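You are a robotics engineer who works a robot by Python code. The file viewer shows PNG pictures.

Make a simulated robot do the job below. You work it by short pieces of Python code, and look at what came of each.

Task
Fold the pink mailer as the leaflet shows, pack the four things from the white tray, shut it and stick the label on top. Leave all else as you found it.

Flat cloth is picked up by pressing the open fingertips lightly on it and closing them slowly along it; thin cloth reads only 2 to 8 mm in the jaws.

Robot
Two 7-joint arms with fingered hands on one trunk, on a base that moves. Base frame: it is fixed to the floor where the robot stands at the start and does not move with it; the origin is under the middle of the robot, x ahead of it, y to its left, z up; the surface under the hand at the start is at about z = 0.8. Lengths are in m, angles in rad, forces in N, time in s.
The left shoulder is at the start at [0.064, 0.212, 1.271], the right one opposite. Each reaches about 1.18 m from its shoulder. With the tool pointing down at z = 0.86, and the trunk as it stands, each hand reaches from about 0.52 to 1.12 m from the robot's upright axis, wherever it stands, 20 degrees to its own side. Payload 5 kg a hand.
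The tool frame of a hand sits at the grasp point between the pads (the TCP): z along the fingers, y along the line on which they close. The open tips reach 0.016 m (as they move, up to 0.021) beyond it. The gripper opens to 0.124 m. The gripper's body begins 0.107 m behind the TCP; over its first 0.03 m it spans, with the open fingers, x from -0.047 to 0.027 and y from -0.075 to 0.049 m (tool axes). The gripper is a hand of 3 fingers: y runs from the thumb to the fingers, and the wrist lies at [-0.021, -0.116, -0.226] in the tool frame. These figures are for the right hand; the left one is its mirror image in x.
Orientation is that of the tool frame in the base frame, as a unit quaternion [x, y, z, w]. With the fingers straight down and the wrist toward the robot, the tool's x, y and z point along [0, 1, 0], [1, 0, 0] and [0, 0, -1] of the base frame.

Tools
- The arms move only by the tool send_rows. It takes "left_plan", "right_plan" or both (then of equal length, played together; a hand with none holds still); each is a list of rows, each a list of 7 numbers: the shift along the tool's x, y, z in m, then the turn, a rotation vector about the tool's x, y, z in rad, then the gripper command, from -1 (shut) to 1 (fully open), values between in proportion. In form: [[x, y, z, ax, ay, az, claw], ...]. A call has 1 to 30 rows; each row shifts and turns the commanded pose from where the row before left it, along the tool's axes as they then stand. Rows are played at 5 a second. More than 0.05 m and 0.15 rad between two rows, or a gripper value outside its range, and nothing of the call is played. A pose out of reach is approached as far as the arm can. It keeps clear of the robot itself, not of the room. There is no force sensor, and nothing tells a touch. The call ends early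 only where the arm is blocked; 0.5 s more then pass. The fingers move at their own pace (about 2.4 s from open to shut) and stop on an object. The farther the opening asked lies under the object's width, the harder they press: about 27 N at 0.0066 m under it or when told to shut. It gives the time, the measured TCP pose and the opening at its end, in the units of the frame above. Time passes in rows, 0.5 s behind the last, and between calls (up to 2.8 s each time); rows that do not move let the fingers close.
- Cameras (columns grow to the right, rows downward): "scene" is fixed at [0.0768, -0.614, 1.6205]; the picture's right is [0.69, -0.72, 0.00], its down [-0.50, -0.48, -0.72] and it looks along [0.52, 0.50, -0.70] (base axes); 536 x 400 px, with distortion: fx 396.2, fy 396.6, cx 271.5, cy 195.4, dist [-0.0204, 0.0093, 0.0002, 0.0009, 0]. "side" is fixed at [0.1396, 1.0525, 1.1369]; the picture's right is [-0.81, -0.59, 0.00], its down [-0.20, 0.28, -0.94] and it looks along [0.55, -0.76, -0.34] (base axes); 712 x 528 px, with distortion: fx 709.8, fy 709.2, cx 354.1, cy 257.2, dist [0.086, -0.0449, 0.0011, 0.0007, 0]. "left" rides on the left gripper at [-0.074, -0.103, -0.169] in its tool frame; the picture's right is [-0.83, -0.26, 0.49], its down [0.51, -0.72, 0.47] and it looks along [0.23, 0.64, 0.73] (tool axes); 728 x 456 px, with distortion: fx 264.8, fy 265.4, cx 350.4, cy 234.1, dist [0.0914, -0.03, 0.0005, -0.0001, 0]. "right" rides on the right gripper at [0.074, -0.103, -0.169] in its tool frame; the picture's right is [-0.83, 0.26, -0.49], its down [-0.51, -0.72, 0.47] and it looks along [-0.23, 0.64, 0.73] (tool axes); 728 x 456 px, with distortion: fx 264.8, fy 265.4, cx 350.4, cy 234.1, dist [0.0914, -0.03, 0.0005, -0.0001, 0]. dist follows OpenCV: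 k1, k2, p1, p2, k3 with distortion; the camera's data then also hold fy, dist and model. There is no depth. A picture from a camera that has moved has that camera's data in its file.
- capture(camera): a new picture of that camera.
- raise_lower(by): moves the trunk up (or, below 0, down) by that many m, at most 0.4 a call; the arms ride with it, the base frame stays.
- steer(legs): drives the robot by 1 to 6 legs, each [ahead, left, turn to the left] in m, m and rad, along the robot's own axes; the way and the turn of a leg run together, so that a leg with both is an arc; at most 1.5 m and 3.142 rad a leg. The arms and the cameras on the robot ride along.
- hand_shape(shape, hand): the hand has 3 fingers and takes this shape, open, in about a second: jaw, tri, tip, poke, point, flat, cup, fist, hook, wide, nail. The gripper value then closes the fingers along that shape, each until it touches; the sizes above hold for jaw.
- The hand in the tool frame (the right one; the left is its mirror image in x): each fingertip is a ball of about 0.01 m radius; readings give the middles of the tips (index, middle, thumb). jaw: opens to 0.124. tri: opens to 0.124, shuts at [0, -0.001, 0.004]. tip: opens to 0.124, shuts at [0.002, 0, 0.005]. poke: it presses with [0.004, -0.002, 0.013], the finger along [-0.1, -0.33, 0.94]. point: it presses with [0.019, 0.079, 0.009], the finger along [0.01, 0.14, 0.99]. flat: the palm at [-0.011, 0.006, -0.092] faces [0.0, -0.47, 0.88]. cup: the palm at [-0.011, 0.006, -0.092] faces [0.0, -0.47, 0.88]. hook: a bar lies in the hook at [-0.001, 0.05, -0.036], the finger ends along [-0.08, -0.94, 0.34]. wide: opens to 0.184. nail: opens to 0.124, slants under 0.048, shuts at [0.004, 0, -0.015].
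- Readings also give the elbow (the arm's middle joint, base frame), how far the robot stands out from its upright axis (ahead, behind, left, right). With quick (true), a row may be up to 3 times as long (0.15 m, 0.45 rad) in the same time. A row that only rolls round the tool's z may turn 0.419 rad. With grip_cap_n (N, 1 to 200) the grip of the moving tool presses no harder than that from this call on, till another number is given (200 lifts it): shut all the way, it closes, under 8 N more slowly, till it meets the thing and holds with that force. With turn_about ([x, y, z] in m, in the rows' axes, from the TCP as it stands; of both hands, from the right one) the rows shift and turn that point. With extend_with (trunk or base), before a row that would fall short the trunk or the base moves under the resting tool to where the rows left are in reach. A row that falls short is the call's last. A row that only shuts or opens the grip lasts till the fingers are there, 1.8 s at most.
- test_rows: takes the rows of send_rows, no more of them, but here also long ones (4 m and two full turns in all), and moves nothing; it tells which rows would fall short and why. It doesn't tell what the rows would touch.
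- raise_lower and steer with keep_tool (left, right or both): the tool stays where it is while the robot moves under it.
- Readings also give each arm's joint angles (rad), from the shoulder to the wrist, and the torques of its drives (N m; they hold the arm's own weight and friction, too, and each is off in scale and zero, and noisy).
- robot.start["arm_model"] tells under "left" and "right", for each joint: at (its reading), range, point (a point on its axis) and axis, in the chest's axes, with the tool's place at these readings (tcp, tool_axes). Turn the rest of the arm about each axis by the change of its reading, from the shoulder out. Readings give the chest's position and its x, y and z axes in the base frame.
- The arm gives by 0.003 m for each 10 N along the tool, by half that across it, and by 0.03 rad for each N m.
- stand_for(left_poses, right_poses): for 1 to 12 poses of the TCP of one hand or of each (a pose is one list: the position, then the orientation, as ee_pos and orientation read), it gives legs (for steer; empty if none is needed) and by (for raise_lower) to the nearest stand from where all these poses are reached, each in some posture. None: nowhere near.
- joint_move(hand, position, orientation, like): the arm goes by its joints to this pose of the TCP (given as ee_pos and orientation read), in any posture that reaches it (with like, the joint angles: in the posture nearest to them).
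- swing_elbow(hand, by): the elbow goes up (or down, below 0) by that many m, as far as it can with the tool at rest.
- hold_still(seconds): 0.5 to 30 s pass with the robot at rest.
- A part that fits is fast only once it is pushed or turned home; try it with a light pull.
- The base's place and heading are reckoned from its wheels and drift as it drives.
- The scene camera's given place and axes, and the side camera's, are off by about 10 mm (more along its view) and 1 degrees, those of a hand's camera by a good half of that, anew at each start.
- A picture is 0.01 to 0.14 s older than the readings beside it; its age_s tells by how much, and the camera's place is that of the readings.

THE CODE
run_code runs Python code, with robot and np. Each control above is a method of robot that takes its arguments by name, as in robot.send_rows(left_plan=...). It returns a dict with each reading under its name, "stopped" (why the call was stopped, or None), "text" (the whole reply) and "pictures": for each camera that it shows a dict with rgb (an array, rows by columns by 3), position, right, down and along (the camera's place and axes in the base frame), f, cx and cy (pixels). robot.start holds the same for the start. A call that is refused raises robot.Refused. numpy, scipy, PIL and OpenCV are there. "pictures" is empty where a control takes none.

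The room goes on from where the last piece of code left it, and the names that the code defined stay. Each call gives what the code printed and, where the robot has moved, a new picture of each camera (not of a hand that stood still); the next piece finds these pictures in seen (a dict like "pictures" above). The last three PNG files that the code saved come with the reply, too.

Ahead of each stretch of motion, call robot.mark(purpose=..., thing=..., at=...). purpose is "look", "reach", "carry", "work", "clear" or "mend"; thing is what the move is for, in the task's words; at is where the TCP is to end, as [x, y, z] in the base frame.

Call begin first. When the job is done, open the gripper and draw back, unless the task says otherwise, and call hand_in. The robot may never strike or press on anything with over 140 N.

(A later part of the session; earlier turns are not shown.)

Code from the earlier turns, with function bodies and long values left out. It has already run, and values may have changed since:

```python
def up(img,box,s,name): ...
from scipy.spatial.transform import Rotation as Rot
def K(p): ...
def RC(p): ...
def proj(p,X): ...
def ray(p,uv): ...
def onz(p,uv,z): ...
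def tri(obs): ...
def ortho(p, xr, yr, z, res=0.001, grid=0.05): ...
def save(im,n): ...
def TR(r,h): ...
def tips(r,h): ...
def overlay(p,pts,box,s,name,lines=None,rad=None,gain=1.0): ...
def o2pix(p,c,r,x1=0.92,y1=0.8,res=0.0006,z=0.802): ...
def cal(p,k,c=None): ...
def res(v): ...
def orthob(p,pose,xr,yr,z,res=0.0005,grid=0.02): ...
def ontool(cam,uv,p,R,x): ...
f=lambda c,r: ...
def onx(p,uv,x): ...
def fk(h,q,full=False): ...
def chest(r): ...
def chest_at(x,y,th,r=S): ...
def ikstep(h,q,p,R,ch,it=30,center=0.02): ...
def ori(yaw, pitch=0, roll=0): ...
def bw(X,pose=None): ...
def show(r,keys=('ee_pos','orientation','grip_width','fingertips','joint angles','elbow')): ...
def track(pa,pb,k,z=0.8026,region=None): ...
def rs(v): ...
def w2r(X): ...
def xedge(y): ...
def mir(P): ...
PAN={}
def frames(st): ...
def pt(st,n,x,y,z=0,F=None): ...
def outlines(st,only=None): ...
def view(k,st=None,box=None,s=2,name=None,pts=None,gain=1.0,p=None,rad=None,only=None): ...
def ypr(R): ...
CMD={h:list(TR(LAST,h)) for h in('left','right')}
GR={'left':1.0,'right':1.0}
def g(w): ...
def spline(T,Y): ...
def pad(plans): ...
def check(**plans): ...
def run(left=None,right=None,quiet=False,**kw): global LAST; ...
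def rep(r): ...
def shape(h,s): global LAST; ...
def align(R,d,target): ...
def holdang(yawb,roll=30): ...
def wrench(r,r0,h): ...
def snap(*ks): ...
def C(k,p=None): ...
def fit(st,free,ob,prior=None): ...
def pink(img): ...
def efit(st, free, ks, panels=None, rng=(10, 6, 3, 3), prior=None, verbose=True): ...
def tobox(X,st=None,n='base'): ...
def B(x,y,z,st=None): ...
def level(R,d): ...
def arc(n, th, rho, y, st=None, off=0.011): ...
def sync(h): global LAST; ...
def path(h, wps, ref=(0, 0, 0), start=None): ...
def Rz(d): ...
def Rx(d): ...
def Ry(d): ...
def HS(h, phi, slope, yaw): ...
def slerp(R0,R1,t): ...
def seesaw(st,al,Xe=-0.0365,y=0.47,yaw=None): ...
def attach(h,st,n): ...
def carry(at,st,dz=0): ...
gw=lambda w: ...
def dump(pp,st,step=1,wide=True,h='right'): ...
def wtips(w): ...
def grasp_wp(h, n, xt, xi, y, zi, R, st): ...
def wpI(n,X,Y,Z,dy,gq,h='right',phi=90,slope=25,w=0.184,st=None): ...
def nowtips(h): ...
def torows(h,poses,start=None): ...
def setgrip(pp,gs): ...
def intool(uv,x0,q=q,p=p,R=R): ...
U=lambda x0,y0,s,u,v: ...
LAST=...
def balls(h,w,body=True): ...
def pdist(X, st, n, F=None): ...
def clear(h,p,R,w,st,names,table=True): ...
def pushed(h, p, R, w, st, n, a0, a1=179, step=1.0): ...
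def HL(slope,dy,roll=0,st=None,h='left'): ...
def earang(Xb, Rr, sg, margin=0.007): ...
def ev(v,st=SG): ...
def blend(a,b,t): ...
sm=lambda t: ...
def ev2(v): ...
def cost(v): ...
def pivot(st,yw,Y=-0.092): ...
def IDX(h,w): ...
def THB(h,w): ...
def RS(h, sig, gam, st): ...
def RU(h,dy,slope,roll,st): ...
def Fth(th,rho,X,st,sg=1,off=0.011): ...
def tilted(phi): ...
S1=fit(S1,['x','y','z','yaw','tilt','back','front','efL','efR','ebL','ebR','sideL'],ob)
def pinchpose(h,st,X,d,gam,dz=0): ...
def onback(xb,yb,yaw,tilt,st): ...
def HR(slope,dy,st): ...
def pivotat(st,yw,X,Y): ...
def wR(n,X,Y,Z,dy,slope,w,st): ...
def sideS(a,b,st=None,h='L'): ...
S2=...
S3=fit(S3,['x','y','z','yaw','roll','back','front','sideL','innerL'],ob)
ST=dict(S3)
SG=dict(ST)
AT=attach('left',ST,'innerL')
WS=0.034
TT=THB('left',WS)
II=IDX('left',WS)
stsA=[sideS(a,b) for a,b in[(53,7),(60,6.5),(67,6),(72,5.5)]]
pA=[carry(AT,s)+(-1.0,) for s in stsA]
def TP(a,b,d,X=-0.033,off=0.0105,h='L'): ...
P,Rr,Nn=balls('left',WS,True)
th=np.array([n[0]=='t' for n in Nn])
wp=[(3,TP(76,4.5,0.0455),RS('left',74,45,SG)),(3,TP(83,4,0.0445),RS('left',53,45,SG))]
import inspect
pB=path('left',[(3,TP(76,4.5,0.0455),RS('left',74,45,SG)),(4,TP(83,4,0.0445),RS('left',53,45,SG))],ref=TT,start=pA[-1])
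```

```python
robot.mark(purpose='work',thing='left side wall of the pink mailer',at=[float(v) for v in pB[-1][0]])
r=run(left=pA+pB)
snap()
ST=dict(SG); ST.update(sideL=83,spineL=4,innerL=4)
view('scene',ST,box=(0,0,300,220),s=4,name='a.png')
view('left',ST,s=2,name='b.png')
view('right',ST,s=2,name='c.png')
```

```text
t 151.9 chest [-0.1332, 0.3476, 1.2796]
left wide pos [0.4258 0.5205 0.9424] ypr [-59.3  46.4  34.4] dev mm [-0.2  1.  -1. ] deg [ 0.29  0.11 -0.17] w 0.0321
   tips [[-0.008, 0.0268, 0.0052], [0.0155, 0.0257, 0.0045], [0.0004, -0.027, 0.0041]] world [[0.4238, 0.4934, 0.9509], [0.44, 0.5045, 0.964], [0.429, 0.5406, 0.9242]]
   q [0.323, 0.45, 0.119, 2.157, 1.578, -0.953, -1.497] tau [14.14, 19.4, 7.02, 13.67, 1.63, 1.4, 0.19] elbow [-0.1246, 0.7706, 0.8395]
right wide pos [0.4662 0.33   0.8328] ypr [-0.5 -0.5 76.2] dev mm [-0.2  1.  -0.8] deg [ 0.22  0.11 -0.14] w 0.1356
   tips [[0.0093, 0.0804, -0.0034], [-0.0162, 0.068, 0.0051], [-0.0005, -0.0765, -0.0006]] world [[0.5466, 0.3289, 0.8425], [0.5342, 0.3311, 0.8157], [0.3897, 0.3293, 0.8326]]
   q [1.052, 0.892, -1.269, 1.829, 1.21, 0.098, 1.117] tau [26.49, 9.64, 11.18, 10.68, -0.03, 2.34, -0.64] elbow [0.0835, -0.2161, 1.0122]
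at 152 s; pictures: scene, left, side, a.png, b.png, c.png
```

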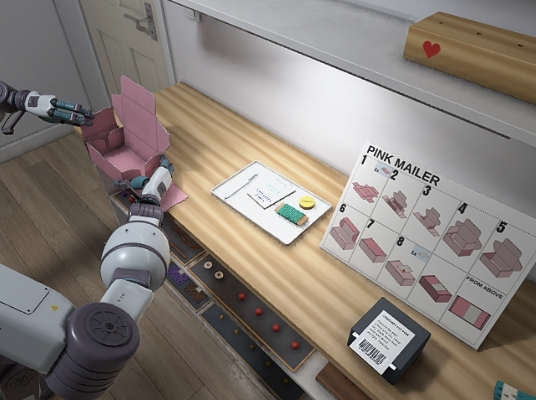

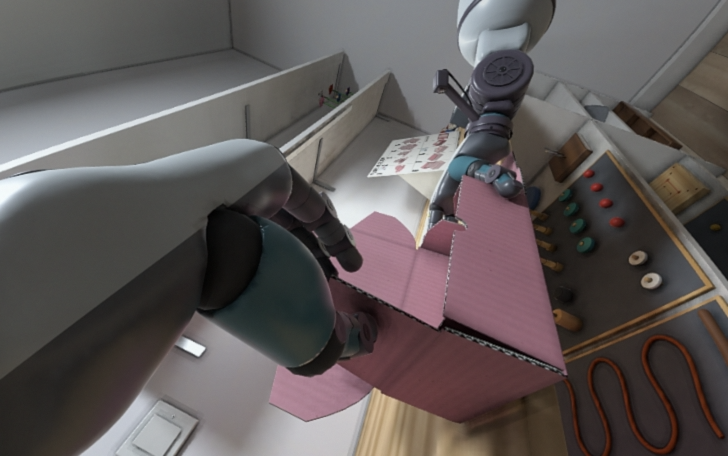

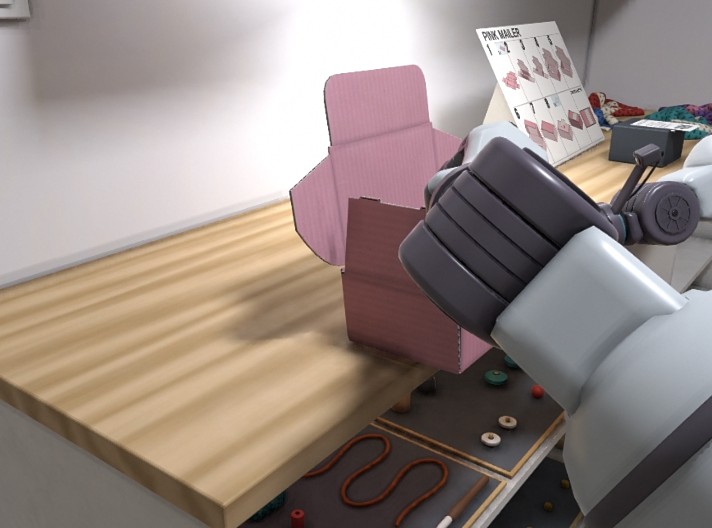

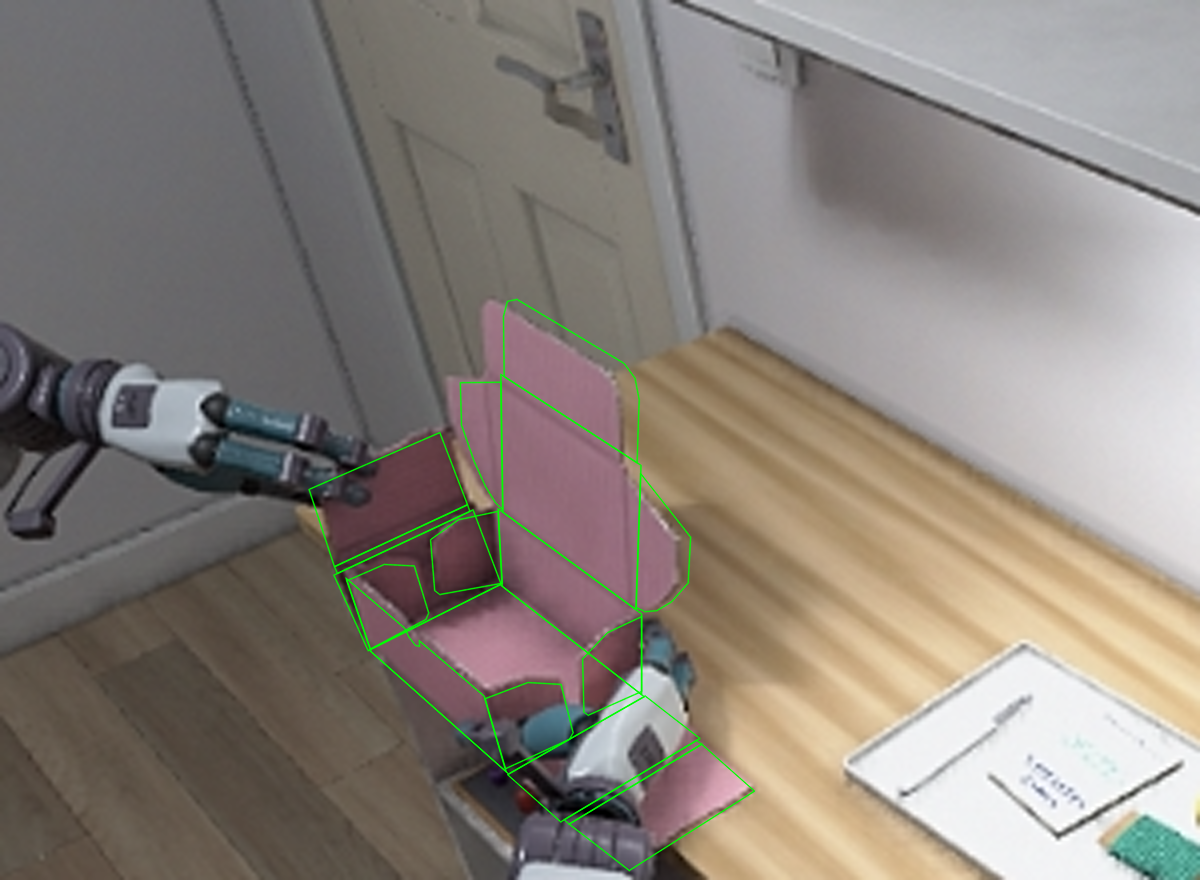

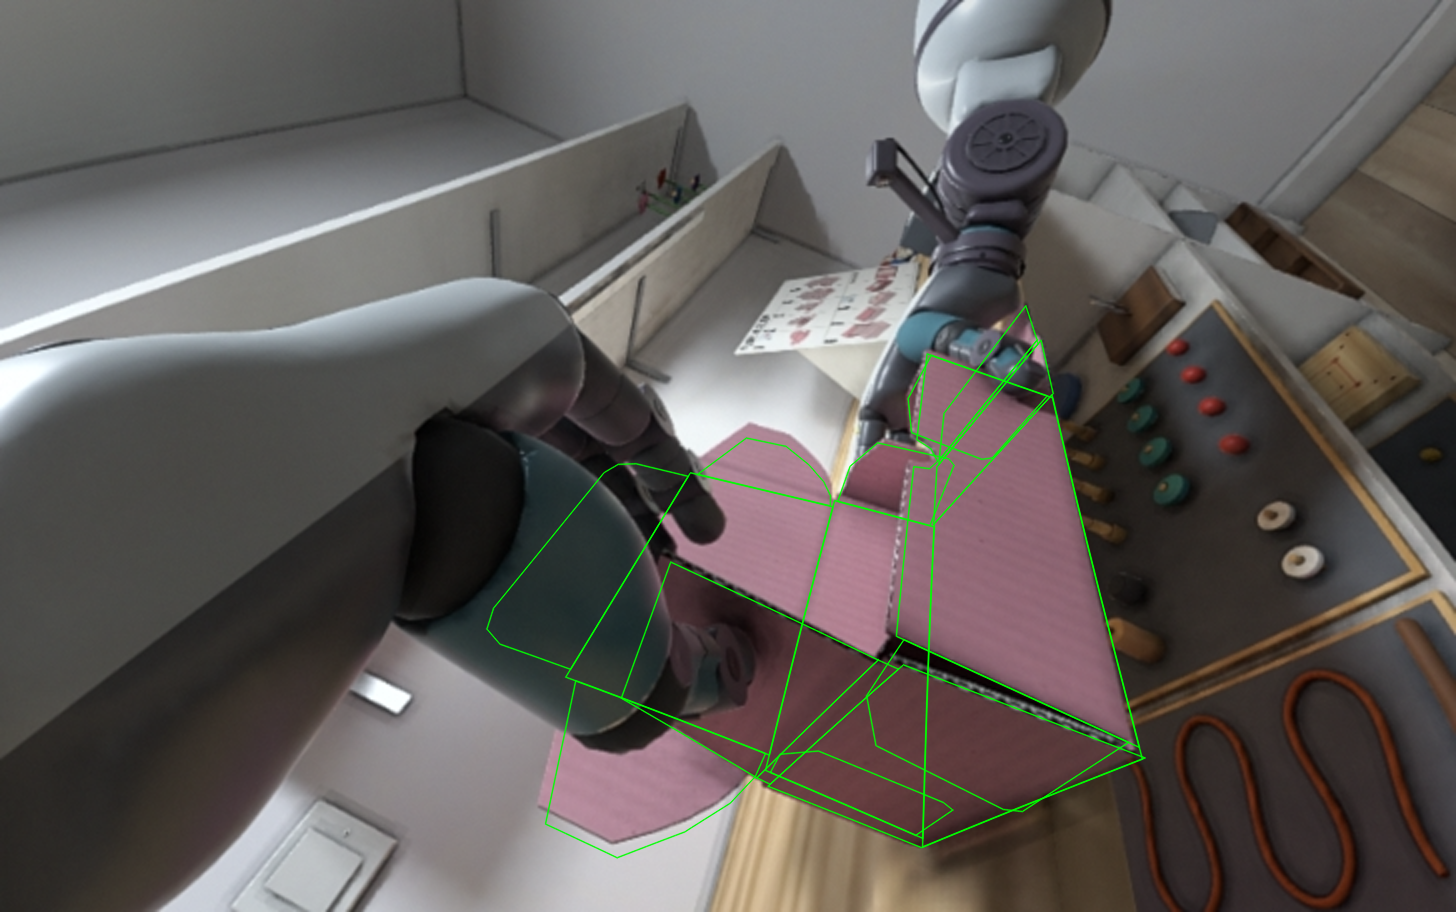

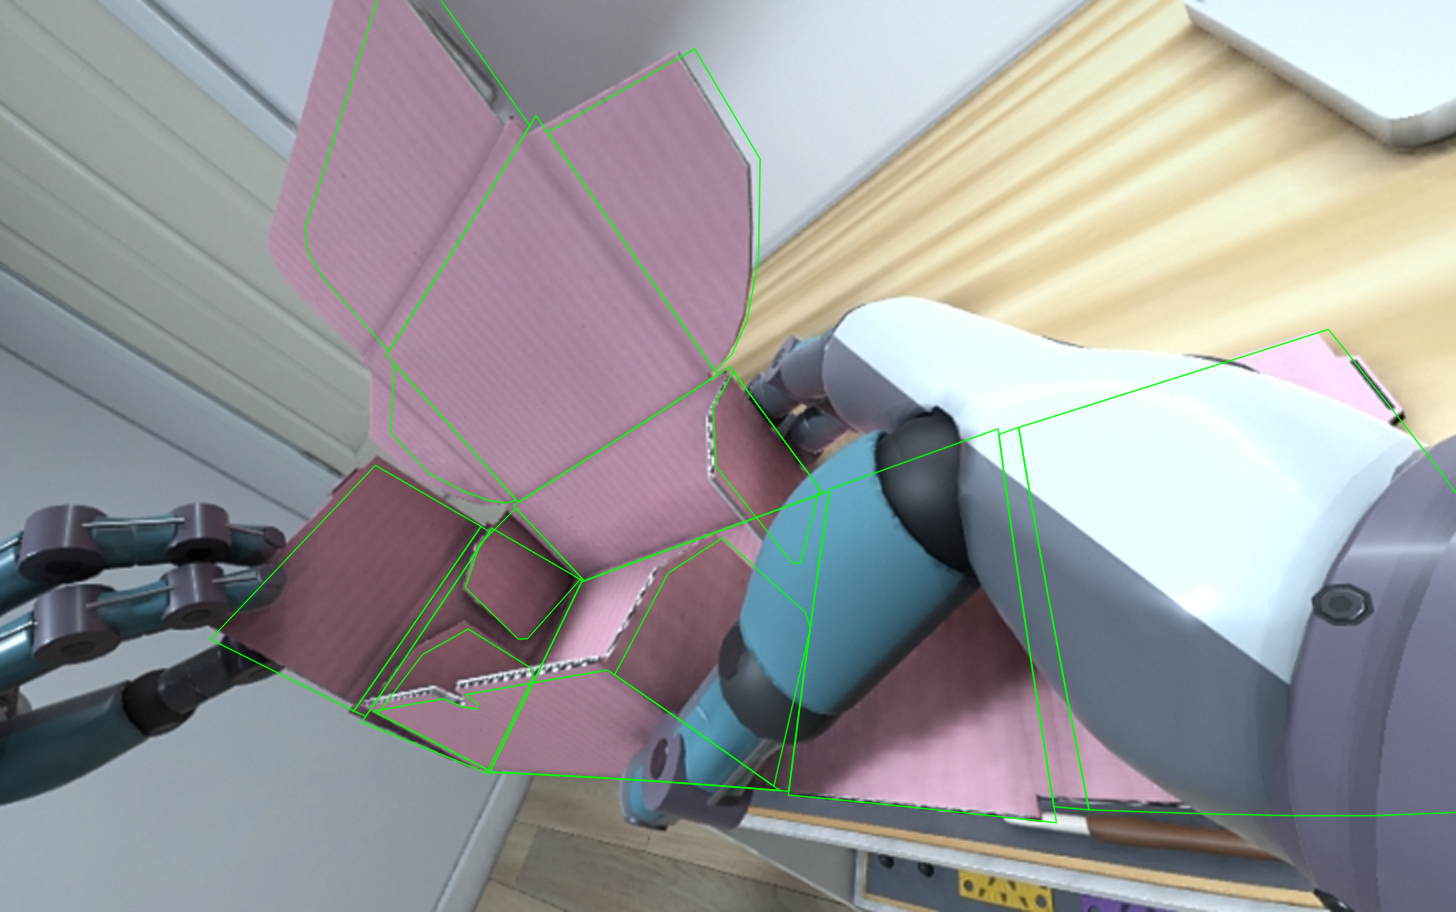

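```python
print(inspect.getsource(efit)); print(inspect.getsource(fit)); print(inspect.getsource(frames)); print(PAN)
S1=efit(ST,['x','y','yaw','back','lid','sideL','innerL','front'],['left','right','side','scene'],8,True) 
print(S1)
```

```text
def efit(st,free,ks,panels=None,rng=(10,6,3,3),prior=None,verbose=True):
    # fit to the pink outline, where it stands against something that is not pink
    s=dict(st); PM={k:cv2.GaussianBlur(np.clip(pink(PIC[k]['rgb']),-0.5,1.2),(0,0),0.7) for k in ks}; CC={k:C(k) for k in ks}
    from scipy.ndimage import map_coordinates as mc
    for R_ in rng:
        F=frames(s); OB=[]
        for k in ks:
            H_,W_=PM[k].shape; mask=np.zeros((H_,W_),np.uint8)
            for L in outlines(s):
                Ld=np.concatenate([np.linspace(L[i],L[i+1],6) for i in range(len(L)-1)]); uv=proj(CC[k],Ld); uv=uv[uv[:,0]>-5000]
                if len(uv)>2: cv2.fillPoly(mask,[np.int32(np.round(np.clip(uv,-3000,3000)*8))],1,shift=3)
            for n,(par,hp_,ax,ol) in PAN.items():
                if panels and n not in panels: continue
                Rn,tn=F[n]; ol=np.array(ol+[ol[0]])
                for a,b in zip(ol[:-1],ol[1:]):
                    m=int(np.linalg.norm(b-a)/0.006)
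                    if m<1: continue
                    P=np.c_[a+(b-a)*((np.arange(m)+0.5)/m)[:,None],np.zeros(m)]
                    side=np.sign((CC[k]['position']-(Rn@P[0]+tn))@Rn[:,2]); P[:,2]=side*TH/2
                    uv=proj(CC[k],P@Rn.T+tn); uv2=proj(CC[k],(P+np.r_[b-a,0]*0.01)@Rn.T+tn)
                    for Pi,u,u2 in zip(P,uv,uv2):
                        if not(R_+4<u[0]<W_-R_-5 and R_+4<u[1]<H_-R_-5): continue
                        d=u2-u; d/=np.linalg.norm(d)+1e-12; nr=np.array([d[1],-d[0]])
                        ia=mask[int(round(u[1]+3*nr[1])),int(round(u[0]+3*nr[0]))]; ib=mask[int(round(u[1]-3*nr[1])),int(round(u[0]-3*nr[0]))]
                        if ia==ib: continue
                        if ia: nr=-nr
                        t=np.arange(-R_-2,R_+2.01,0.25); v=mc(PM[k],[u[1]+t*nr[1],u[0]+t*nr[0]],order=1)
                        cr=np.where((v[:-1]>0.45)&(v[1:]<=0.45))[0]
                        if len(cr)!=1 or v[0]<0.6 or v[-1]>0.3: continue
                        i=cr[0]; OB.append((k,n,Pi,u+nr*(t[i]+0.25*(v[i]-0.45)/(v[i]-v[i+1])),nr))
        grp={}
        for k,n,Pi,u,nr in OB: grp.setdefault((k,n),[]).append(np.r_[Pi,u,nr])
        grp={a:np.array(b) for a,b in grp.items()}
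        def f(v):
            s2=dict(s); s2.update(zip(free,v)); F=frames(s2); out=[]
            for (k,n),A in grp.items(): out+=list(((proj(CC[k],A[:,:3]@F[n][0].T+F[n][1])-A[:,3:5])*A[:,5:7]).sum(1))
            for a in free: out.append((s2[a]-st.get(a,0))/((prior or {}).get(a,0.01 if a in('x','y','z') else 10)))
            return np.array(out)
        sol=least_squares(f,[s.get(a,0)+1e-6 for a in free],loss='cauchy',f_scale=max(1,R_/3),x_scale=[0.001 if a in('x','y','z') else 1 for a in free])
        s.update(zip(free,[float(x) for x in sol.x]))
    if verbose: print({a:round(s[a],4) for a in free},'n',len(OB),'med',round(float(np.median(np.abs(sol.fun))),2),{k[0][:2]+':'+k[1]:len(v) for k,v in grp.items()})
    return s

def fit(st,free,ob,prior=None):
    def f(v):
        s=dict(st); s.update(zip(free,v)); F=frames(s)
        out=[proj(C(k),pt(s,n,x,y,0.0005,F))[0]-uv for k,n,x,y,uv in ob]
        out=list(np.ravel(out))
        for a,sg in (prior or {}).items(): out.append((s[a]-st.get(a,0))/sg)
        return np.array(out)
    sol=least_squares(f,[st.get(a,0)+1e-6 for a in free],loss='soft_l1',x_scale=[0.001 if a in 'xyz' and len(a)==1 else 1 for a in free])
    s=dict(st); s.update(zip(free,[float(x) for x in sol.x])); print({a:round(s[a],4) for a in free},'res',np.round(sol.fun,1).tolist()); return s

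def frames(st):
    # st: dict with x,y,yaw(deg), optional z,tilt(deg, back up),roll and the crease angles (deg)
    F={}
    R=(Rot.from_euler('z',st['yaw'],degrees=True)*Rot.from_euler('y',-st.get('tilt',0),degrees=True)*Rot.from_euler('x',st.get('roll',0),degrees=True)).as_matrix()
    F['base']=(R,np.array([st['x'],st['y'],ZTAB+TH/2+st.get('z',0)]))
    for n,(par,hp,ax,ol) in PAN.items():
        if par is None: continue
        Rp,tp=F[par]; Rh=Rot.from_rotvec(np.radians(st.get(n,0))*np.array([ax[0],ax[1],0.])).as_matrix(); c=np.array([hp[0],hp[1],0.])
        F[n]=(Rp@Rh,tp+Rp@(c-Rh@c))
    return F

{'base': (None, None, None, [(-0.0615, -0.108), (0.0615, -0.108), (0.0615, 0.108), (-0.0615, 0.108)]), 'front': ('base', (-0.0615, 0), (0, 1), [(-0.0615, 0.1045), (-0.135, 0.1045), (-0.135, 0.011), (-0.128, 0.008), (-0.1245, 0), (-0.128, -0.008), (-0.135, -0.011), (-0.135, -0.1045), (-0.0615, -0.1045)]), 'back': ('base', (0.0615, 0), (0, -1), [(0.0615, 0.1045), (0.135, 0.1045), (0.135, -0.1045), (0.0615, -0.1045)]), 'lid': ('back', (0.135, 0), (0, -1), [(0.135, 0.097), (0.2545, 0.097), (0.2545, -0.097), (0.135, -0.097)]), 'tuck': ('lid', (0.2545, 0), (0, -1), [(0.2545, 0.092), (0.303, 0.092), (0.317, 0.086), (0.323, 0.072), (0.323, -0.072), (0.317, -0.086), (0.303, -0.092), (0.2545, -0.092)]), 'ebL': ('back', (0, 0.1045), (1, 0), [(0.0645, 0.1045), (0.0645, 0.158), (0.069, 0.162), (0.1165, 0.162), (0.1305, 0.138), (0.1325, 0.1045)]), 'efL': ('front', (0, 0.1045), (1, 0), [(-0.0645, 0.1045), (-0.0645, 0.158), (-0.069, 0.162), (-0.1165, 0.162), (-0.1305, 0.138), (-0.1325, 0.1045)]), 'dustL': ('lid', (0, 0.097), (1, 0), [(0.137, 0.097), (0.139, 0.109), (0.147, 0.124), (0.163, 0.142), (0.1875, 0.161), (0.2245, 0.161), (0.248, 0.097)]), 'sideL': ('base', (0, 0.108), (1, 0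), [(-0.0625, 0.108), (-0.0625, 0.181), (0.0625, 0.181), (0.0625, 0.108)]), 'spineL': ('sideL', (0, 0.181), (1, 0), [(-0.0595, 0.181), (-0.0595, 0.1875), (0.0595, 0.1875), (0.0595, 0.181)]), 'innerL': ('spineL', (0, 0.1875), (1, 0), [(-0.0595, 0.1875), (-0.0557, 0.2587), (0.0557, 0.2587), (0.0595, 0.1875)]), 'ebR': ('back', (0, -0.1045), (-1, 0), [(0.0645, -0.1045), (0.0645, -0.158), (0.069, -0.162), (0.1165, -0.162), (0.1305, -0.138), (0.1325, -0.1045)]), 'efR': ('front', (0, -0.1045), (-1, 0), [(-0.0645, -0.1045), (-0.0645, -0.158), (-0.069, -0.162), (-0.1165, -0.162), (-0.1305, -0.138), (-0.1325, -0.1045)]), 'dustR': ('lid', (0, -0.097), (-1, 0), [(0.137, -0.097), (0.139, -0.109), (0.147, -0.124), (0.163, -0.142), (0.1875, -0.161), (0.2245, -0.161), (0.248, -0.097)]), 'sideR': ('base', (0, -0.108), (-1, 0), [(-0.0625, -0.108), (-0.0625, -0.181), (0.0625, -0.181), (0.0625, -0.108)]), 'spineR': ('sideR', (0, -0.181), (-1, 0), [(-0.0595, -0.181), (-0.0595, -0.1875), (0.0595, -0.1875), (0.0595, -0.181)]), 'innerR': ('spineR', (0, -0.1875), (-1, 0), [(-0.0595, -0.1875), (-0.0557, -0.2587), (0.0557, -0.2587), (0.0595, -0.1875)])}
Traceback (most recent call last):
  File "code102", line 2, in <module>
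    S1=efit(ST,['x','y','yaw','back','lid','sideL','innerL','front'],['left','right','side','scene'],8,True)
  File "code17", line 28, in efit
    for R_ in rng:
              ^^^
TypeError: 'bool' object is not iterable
at 152 s; pictures: none, as the robot has not moved
```

```python
S0=dict(ST); S0.update(back=78,lid=0)
S1=efit(S0,['x','y','yaw','back','lid','sideL','innerL','roll','z'],['left','right','side','scene'])
S1=efit(S0,['x','y','yaw','back','lid','sideL','innerL'],['left','right','side','scene'])
view('left',S1,box=(300,150,620,440),s=4,name='a.png',gain=1.4)
view('right',S1,box=(80,180,440,440),s=4,name='b.png')
view('side',S1,box=(270,50,520,400),s=3,name='c.png')
```

```text
{'x': 0.4619, 'y': 0.4137, 'yaw': -0.0917, 'back': 82.3526, 'lid': -4.5266, 'sideL': 84.9633, 'innerL': -6.4775, 'roll': 0.2824, 'z': 0.001} n 757 med 0.78 {'le:base': 35, 'le:front': 42, 'le:dustL': 23, 'le:sideL': 4, 'le:spineL': 1, 'le:ebR': 10, 'le:efR': 10, 'le:dustR': 29, 'le:sideR': 8, 'le:spineR': 1, 'le:innerR': 12, 'ri:base': 25, 'ri:front': 30, 'ri:back': 4, 'ri:lid': 4, 'ri:tuck': 40, 'ri:ebL': 2, 'ri:efL': 1, 'ri:dustL': 16, 'ri:sideL': 12, 'ri:spineL': 2, 'ri:innerL': 20, 'ri:ebR': 7, 'ri:dustR': 27, 'ri:sideR': 12, 'ri:spineR': 1, 'ri:innerR': 6, 'si:base': 11, 'si:front': 11, 'si:lid': 2, 'si:tuck': 47, 'si:dustL': 28, 'si:dustR': 11, 'sc:base': 28, 'sc:front': 40, 'sc:back': 10, 'sc:lid': 5, 'sc:tuck': 47, 'sc:ebL': 2, 'sc:efL': 10, 'sc:dustL': 18, 'sc:sideL': 12, 'sc:spineL': 2, 'sc:innerL': 25, 'sc:ebR': 9, 'sc:dustR': 27, 'sc:sideR': 4, 'sc:spineR': 1, 'sc:innerR': 23}
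{'x': 0.4624, 'y': 0.4124, 'yaw': -0.12, 'back': 82.9751, 'lid': -4.9845, 'sideL': 84.3006, 'innerL': -9.1934} n 733 med 0.77 {'le:base': 35, 'le:front': 42, 'le:dustL': 21, 'le:sideL': 4, 'le:spineL': 1, 'le:ebR': 8, 'le:efR': 11, 'le:dustR': 28, 'le:sideR': 8, 'le:spineR': 1, 'le:innerR': 12, 'ri:base': 24, 'ri:front': 30, 'ri:back': 5, 'ri:lid': 4, 'ri:tuck': 40, 'ri:ebL': 2, 'ri:efL': 1, 'ri:dustL': 16, 'ri:sideL': 13, 'ri:spineL': 1, 'ri:innerL': 15, 'ri:ebR': 6, 'ri:dustR': 28, 'ri:sideR': 11, 'ri:spineR': 1, 'ri:innerR': 4, 'si:base': 11, 'si:front': 11, 'si:lid': 3, 'si:tuck': 46, 'si:dustL': 19, 'si:dustR': 12, 'sc:base': 28, 'sc:front': 38, 'sc:back': 10, 'sc:lid': 6, 'sc:tuck': 48, 'sc:ebL': 1, 'sc:efL': 10, 'sc:dustL': 18, 'sc:sideL': 12, 'sc:spineL': 2, 'sc:innerL': 22, 'sc:ebR': 9, 'sc:dustR': 27, 'sc:sideR': 4, 'sc:spineR': 1, 'sc:innerR': 23}
at 152 s; pictures: a.png, b.png, c.png
```

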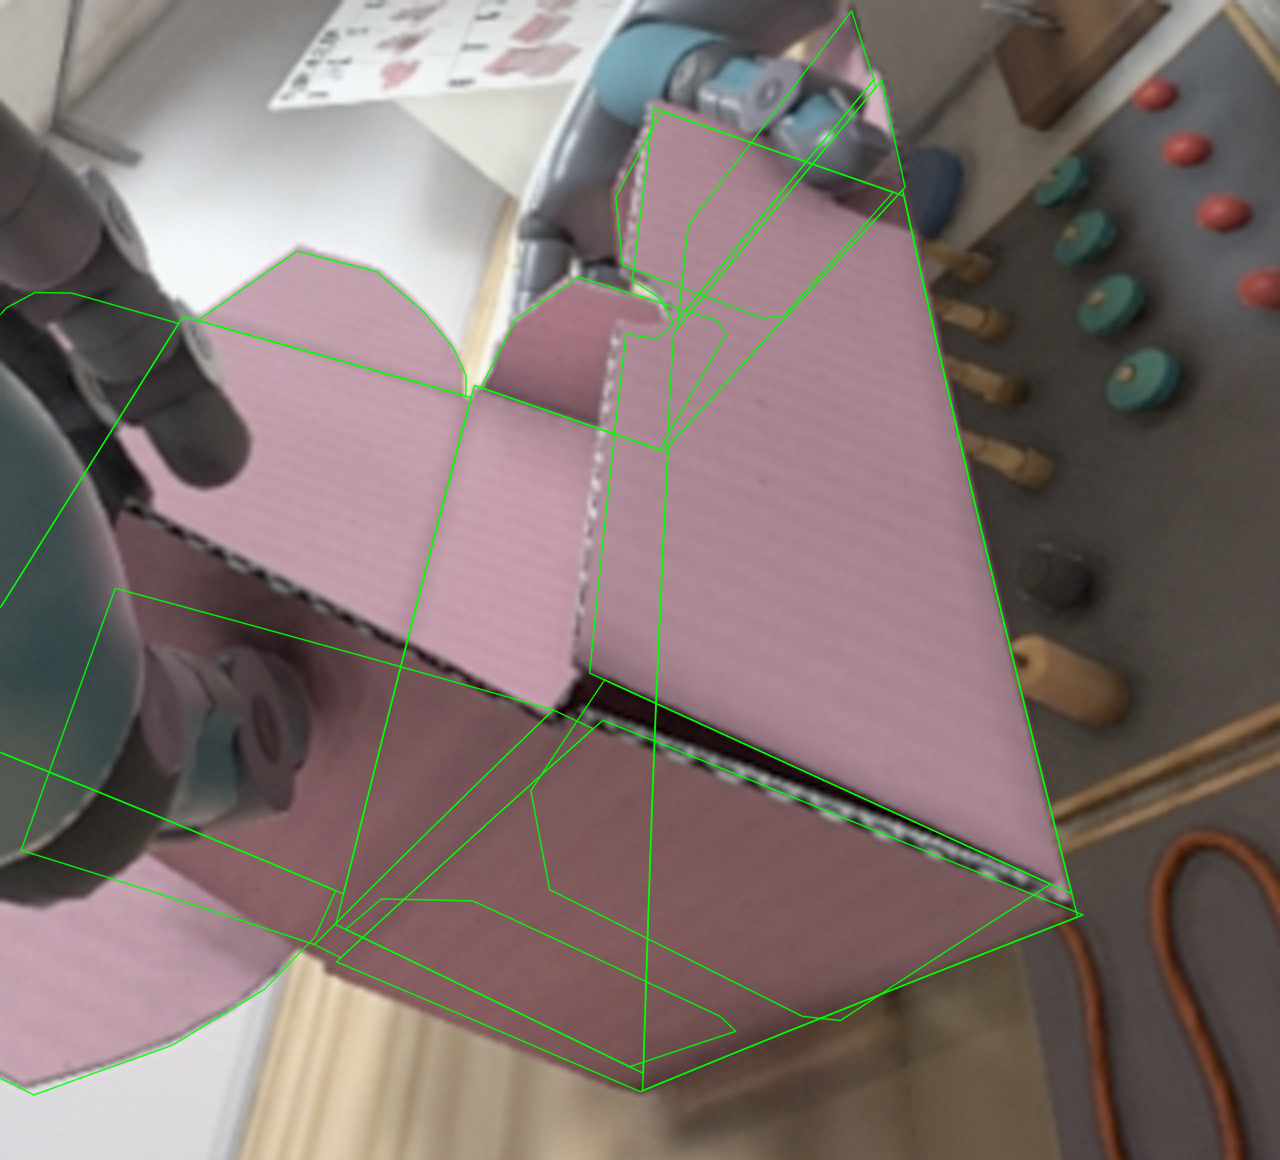

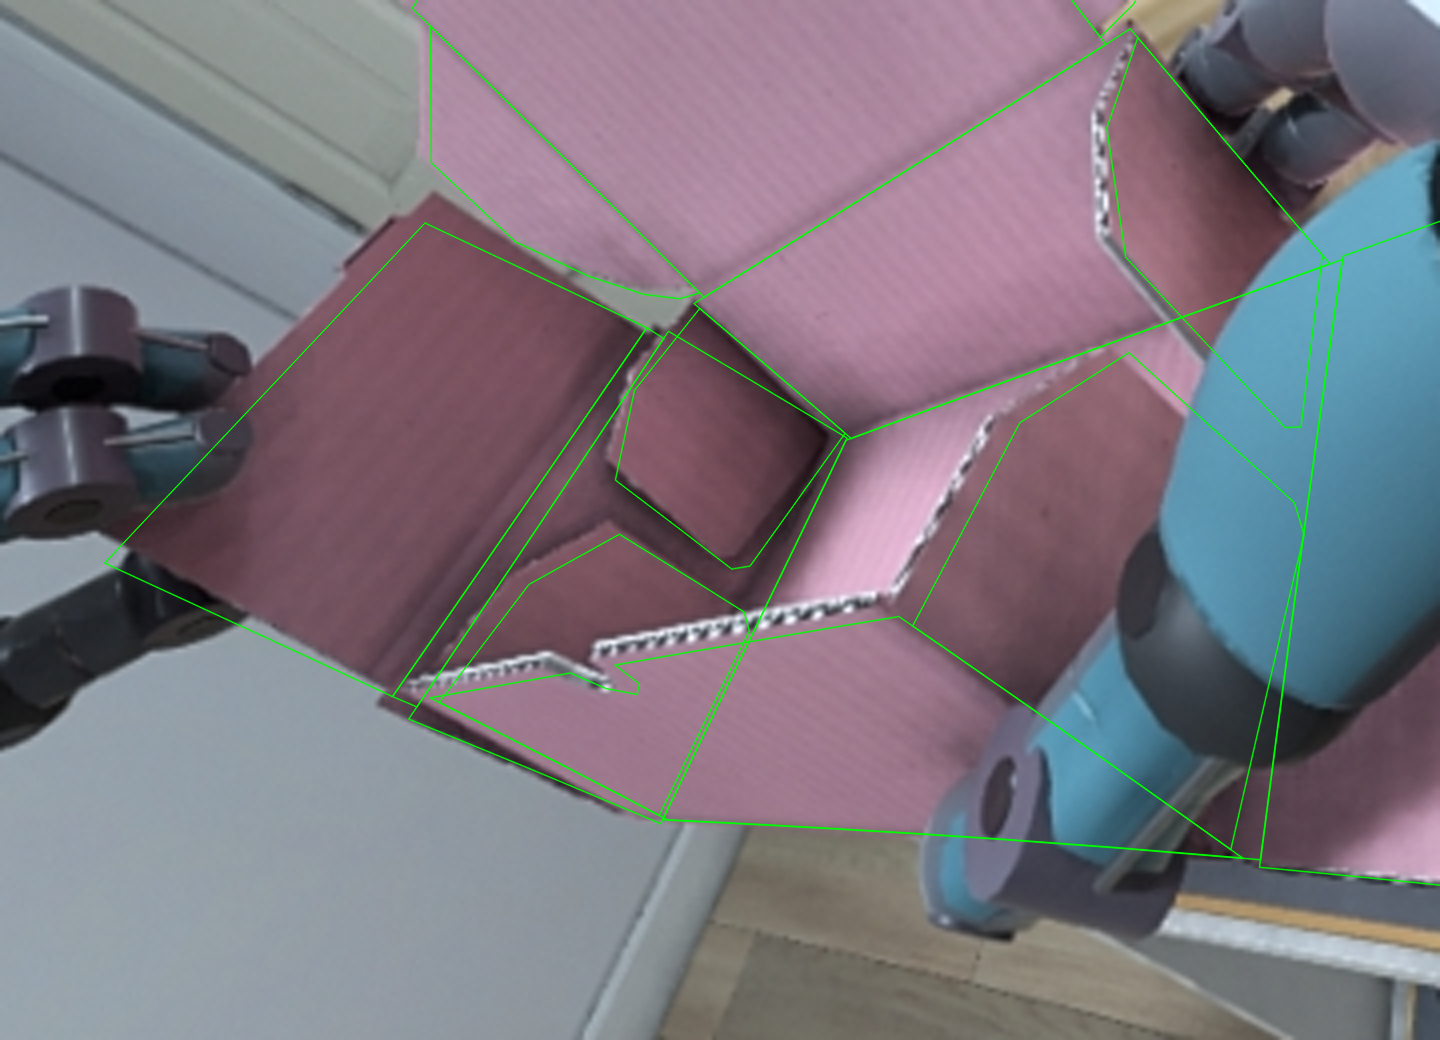

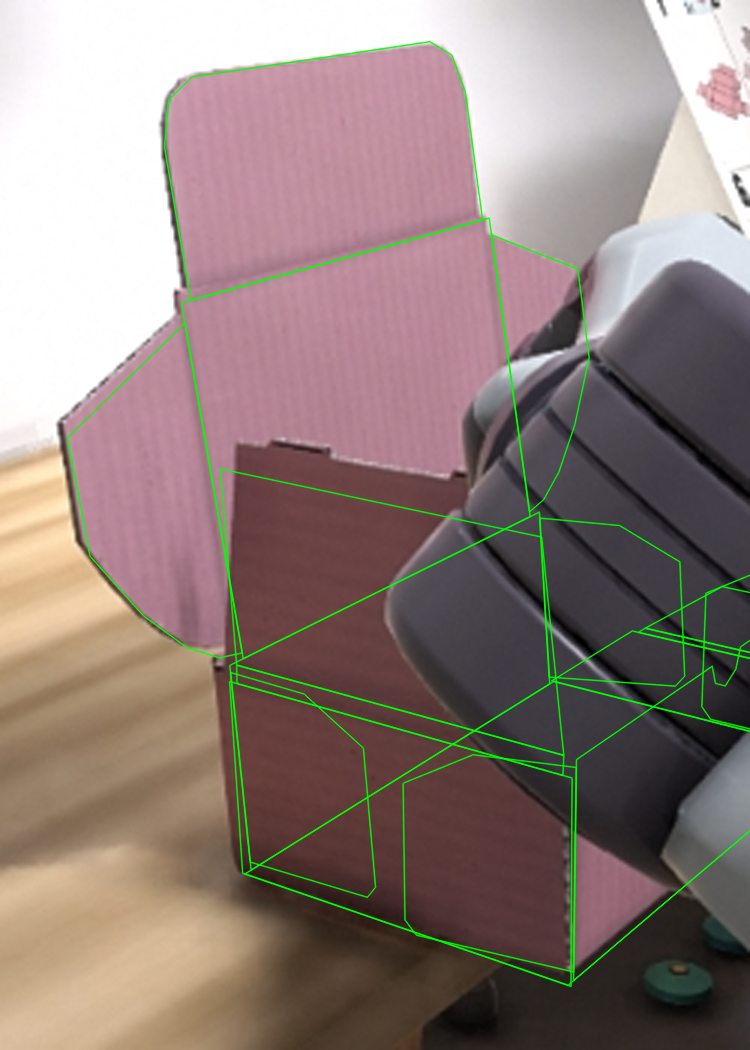

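```python
L=lambda u,v:U(300,150,4,u,v); Rr_=lambda u,v:U(80,180,4,u,v); Sd=lambda u,v:U(270,50,3,u,v)
ob=[('left','base',-0.0615,0.108,L(1068,900)),('left','sideL',-0.0625,0.181,L(583,712)),('left','innerL',-0.0595,0.1875,L(555,716)),('left','innerL',-0.0557,0.2587,L(125,503)),
('left','front',-0.135,0.1045,L(578,662)),('left','front',-0.135,-0.1045,L(648,103)),('left','sideL',0.0625,0.108,L(640,1090)),('left','sideL',0.0625,0.181,L(325,965)),
('right','innerL',0.0557,0.2587,Rr_(432,192)),('right','sideL',-0.0625,0.181,Rr_(378,706)),('right','front',-0.135,-0.1045,Rr_(890,598)),('right','front',-0.135,0.1045,Rr_(410,686)),
('right','back',0.135,-0.1045,Rr_(1130,35)),('right','back',0.135,0.1045,Rr_(695,305)),
('side','innerL',0.0557,0.2587,Sd(237,443)),('side','sideL',0.0625,0.181,Sd(215,660)),('side','base',-0.0615,0.108,Sd(570,970)),('side','base',0.0615,0.108,Sd(240,872))]
S2=dict(S1); S2.update(innerL=3,spineL=3)
S2=fit(S2,['x','y','yaw','z','roll','tilt','front','back','sideL','innerL'],ob)
for h in('left','right'): print(h,np.round(tobox(tips(LAST,h),S2,'base'),4).tolist())
print(np.round(tobox(tips(LAST,'left'),S2,'innerL'),4).tolist())
```

```text
{'x': 0.4616, 'y': 0.4134, 'yaw': 0.2453, 'z': 0.0017, 'roll': 0.5474, 'tilt': -1.0985, 'front': 92.0609, 'back': 83.5979, 'sideL': 82.905, 'innerL': 6.907} res [-3.4, 0.6, -1.4, 0.6, -6.6, -2.4, 0.5, 0.9, -2.7, -0.3, -0.7, 1.4, -1.0, 0.2, 0.7, 0.5, 0.5, 1.2, 3.5, 1.7, 0.3, 0.9, 1.2, 1.5, -0.3, -0.9, -2.1, -0.2, 3.0, 1.7, 3.5, 6.2, 0.5, 1.4, 1.8, -0.4]
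left [[-0.0403, 0.0816, 0.1464], [-0.0244, 0.0927, 0.1597], [-0.0344, 0.1285, 0.1193]]
right [[0.0839, -0.0845, 0.0419], [0.0719, -0.0825, 0.0149], [-0.0728, -0.0835, 0.029]]
[[-0.0403, 0.2567, 0.0325], [-0.0244, 0.2694, 0.0207], [-0.0344, 0.2273, -0.0129]]
at 152 s; pictures: none, as the robot has not moved
```

```python
SG=dict(S2); SG.update(z=0,roll=0,tilt=0,yaw=0.1,x=0.4618,y=0.4132); ST=dict(SG)
def tipsof(h,p,R,w):
    a=wtips(w).copy()
    if h=='left': a[:,0]*=-1
    return p+a@R.T
wp=[(5,TP(89,3,0.042),RS('left',20,43,SG)),(4,TP(90,1.5,0.030),RS('left',-7,40,SG)),
    (4,B(-0.033,0.1195,0.080,SG),RS('left',-3,38,SG)),(4,B(-0.033,0.1195,0.058,SG),RS('left',7,35,SG))]
pC=path('left',wp,ref=TT)
for p,R,gr in pC:
    T=tobox(tipsof('left',p,R,WS),SG,'base')
    s=sideS(90,2); 
    print(np.round(T,3).tolist(), clear('left',p,R,WS,s,['sideL','innerL','dustL','front']))
check(left=pC)
```

```text
[[-0.039, 0.081, 0.154], [-0.021, 0.09, 0.167], [-0.034, 0.126, 0.124]] {'sideL': (0.0419, 't2'), 'innerL': (0.0091, 't2'), 'dustL': (0.0964, 'm2'), 'front': (0.0487, 't2'), 'table': (0.1153, 't2')}
[[-0.039, 0.082, 0.158], [-0.021, 0.092, 0.171], [-0.034, 0.123, 0.124]] {'sideL': (0.0409, 't2'), 'innerL': (0.0062, 't2'), 'dustL': (0.0969, 'm2'), 'front': (0.0477, 't2'), 'table': (0.1151, 't2')}
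[[-0.039, 0.083, 0.163], [-0.021, 0.096, 0.174], [-0.034, 0.12, 0.124]] {'sideL': (0.0399, 't2'), 'innerL': (0.0032, 't2'), 'dustL': (0.0973, 'm2'), 'front': (0.0466, 't2'), 'table': (0.1149, 't2')}
[[-0.039, 0.087, 0.167], [-0.021, 0.1, 0.176], [-0.034, 0.118, 0.123]] {'sideL': (0.0392, 't2'), 'innerL': (0.0007, 't2'), 'dustL': (0.0976, 'm2'), 'front': (0.0453, 't2'), 'table': (0.1145, 't2')}
[[-0.039, 0.092, 0.17], [-0.021, 0.106, 0.177], [-0.034, 0.117, 0.123]] {'sideL': (0.0386, 't2'), 'innerL': (-0.0003, 't2'), 'dustL': (0.0977, 'm2'), 'front': (0.0438, 't2'), 'table': (0.1141, 't2')}
[[-0.039, 0.099, 0.172], [-0.021, 0.114, 0.177], [-0.034, 0.117, 0.121]] {'sideL': (0.0371, 't2'), 'innerL': (-0.0003, 't2'), 'dustL': (0.0975, 'm2'), 'front': (0.0414, 't2'), 'table': (0.112, 't2')}
[[-0.04, 0.107, 0.171], [-0.021, 0.122, 0.174], [-0.034, 0.117, 0.118]] {'sideL': (0.0336, 't2'), 'innerL': (-0.0004, 't2'), 'dustL': (0.0968, 'm2'), 'front': (0.0372, 't2'), 'table': (0.1065, 't1')}
[[-0.04, 0.114, 0.168], [-0.021, 0.129, 0.169], [-0.034, 0.118, 0.114]] {'sideL': (0.029, 't2'), 'innerL': (-0.0003, 't2'), 'dustL': (0.0956, 'm2'), 'front': (0.0326, 't1'), 'table': (0.1003, 't1')}
[[-0.04, 0.117, 0.164], [-0.02, 0.132, 0.164], [-0.034, 0.118, 0.11]] {'sideL': (0.0249, 't2'), 'innerL': (-0.0003, 't2'), 'dustL': (0.0945, 'm2'), 'front': (0.0292, 't1'), 'table': (0.0949, 't1')}
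[[-0.04, 0.117, 0.157], [-0.02, 0.133, 0.158], [-0.034, 0.119, 0.104]] {'sideL': (0.0201, 't2'), 'innerL': (-0.0001, 't2'), 'dustL': (0.0932, 'm2'), 'front': (0.0259, 't2'), 'table': (0.0895, 't1')}
[[-0.04, 0.118, 0.149], [-0.02, 0.132, 0.15], [-0.034, 0.119, 0.096]] {'sideL': (0.0135, 't2'), 'innerL': (0.0002, 't2'), 'dustL': (0.0915, 'm2'), 'front': (0.0222, 't2'), 'table': (0.0823, 't1')}
[[-0.04, 0.117, 0.14], [-0.02, 0.132, 0.141], [-0.034, 0.12, 0.087]] {'sideL': (0.0065, 't2'), 'innerL': (0.0004, 't2'), 'dustL': (0.0898, 'm2'), 'front': (0.0196, 't2'), 'table': (0.0747, 't1')}
[[-0.04, 0.116, 0.133], [-0.02, 0.131, 0.134], [-0.034, 0.121, 0.079]] {'sideL': (0.0017, 't2'), 'innerL': (0.0003, 't2'), 'dustL': (0.0883, 'm2'), 'front': (0.0184, 't2'), 'table': (0.0681, 't1')}
[[-0.04, 0.114, 0.126], [-0.02, 0.129, 0.127], [-0.034, 0.121, 0.073]] {'sideL': (0.0001, 't2'), 'innerL': (-0.0019, 'i2'), 'dustL': (0.0869, 'm2'), 'front': (0.0184, 't2'), 'table': (0.0626, 't1')}
[[-0.04, 0.112, 0.119], [-0.02, 0.125, 0.121], [-0.034, 0.121, 0.066]] {'sideL': (0.0001, 't2'), 'innerL': (-0.0052, 'i2'), 'dustL': (0.0855, 'm2'), 'front': (0.0187, 't2'), 'table': (0.0575, 't1')}
[[-0.04, 0.109, 0.113], [-0.02, 0.122, 0.116], [-0.034, 0.121, 0.061]] {'sideL': (0.0001, 't2'), 'innerL': (-0.0083, 'i2'), 'dustL': (0.0844, 'm2'), 'front': (0.019, 't2'), 'table': (0.0531, 't2')}
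[[-0.04, 0.107, 0.109], [-0.02, 0.121, 0.113], [-0.034, 0.121, 0.058]] {'sideL': (0.0001, 't2'), 'innerL': (-0.0101, 'i2'), 'dustL': (0.0837, 'm2'), 'front': (0.0191, 't2'), 'table': (0.0505, 't2')}
left rows 17 max step 0.009 turn 0.155 ik err 0.0000 margin 0.35 elbow [-0.1   0.59  0.79] q [ 0.38  0.04  0.35  1.69  2.16 -1.34 -1.69]
every row is in reach
left fingertips at the last pose, as now bent (base frame): [[0.423, 0.521, 0.912], [0.443, 0.535, 0.913], [0.429, 0.533, 0.859]]
at 152 s; pictures: scene, side
```

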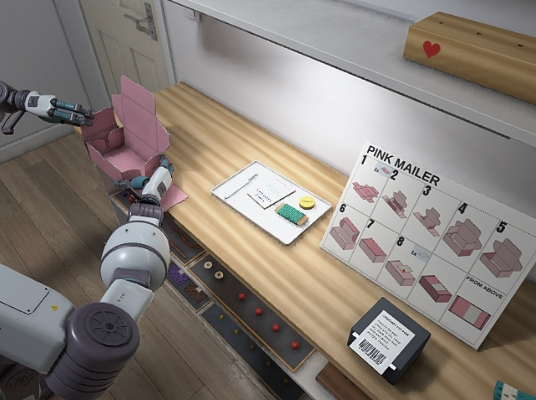

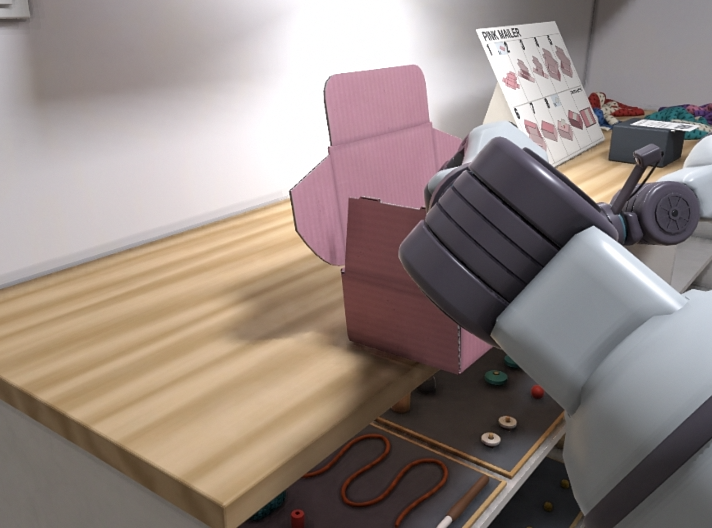

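```python
wp=[(6,TP(89,3,0.042),RS('left',20,43,SG)),(4,TP(90,1.5,0.030),RS('left',-7,40,SG)),
    (4,B(-0.033,0.1195,0.080,SG),RS('left',-3,38,SG)),(4,B(-0.033,0.1195,0.058,SG),RS('left',7,35,SG))]
pC=path('left',wp,ref=TT)
hold=[(CMD['right'][0],CMD['right'][1],GR['right'] if i<10 else gw(0.130)) for i in range(len(pC))]
robot.mark(purpose='work',thing='left side wall of the pink mailer',at=[float(v) for v in pC[-1][0]])
r=run(left=pC,right=hold)
snap()
ST=dict(SG); ST.update(sideL=90,spineL=10,innerL=10,back=86)
view('left',ST,s=2,name='a.png',gain=1.3)
view('right',ST,box=(40,140,440,440),s=3,name='b.png')
view('side',ST,box=(270,50,560,400),s=3,name='c.png')
```

```text
Traceback (most recent call last):
  File "code106", line 6, in <module>
    r=run(left=pC,right=hold)
  File "code11", line 49, in run
    assert np.linalg.norm(rows[:,:3],axis=1).max()<0.05 and np.linalg.norm(rows[:,3:6],axis=1).max()<0.15,(h,np.linalg.norm(rows[:,:3],axis=1).max(),np.linalg.norm(rows[:,3:6],axis=1).max())
           ^^^^^^^^^^^^^^^^^^^^^^^^^^^^^^^^^^^^^^^^^^^^^^^^^^^^^^^^^^^^^^^^^^^^^^^^^^^^^^^^^^^^^^^^^^^^^^
AssertionError: ('left', np.float64(0.008694113293865624), np.float64(0.15595870754940544))
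at 152 s; pictures: none, as the robot has not moved
```

```python
def apath(h,wps,ref=(0,0,0),start=None,ms=0.047,mt=0.145):
    wps=[list(w) for w in wps]
    for it in range(200):
        pp=path(h,wps,ref,start); p0,R0=(start[0],start[1]) if start else CMD[h]; bad=None
        for i,(p,R,_) in enumerate(pp):
            e=max(np.linalg.norm(p-p0)/ms,np.linalg.norm(Rot.from_matrix(R@R0.T).as_rotvec())/mt)
            if e>1 and (bad is None or e>bad[0]): bad=(e,i)
            p0,R0=p,R
        if bad is None: return pp
        wps[int(np.searchsorted(np.cumsum([w[0] for w in wps]),bad[1]+0.5))][0]+=1
    raise RuntimeError
def still(h,n,gs=None): return setgrip([(CMD[h][0],CMD[h][1],GR[h])]*n,gs or [GR[h]])
wp=[(5,TP(89,3,0.042),RS('left',20,43,SG)),(4,TP(90,1.5,0.030),RS('left',-7,40,SG)),
    (4,B(-0.033,0.1195,0.080,SG),RS('left',-3,38,SG)),(4,B(-0.033,0.1195,0.058,SG),RS('left',7,35,SG))]
pC=apath('left',wp,ref=TT); print(len(pC))
robot.mark(purpose='work',thing='left side wall of the pink mailer',at=[float(v) for v in pC[-1][0]])
r=run(left=pC,right=still('right',len(pC),[GR['right']]*10+[gw(0.130)]))
snap()
ST=dict(SG); ST.update(sideL=90,spineL=10,innerL=10,back=86)
view('left',ST,s=2,name='a.png',gain=1.3)
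view('right',ST,box=(40,140,440,440),s=3,name='b.png')
view('side',ST,box=(270,50,560,400),s=3,name='c.png')
```

```text
18
t 155.9 chest [-0.133, 0.3476, 1.2795]
left wide pos [0.4257 0.5327 0.8863] ypr [-55.   84.5   3.9] dev mm [-0.9  0.6  0.2] deg [-0.25 -0.09  0.04] w 0.0328
   tips [[-0.0081, 0.0215, 0.004], [0.0156, 0.0227, 0.004], [0.0012, -0.0206, 0.0025]] world [[0.4214, 0.5223, 0.9067], [0.4407, 0.5357, 0.9095], [0.4281, 0.5338, 0.8657]]
   q [0.332, 0.209, 0.19, 1.684, 2.363, -1.19, -1.822] tau [15.5, 14.6, 1.85, 15.26, 0.98, -0.52, 0.15] elbow [-0.1237, 0.6688, 0.8008]
right wide pos [0.4664 0.3283 0.8329] ypr [ 1.   0.9 76. ] dev mm [-0.  -0.7 -0.7] deg [-0.01 -0.21  0.02] w 0.1332
   tips [[0.0093, 0.0789, -0.0015], [-0.0162, 0.068, 0.0051], [0.0001, -0.0737, -0.0004]] world [[0.5453, 0.3293, 0.8426], [0.5345, 0.3295, 0.8162], [0.3927, 0.3278, 0.8328]]
   q [1.07, 0.897, -1.292, 1.827, 1.201, 0.112, 1.129] tau [26.44, 6.53, 10.37, 11.18, 0.09, 2.5, -0.4] elbow [0.0862, -0.2196, 1.0176]
at 156 s; pictures: scene, left, side, a.png, b.png, c.png
```

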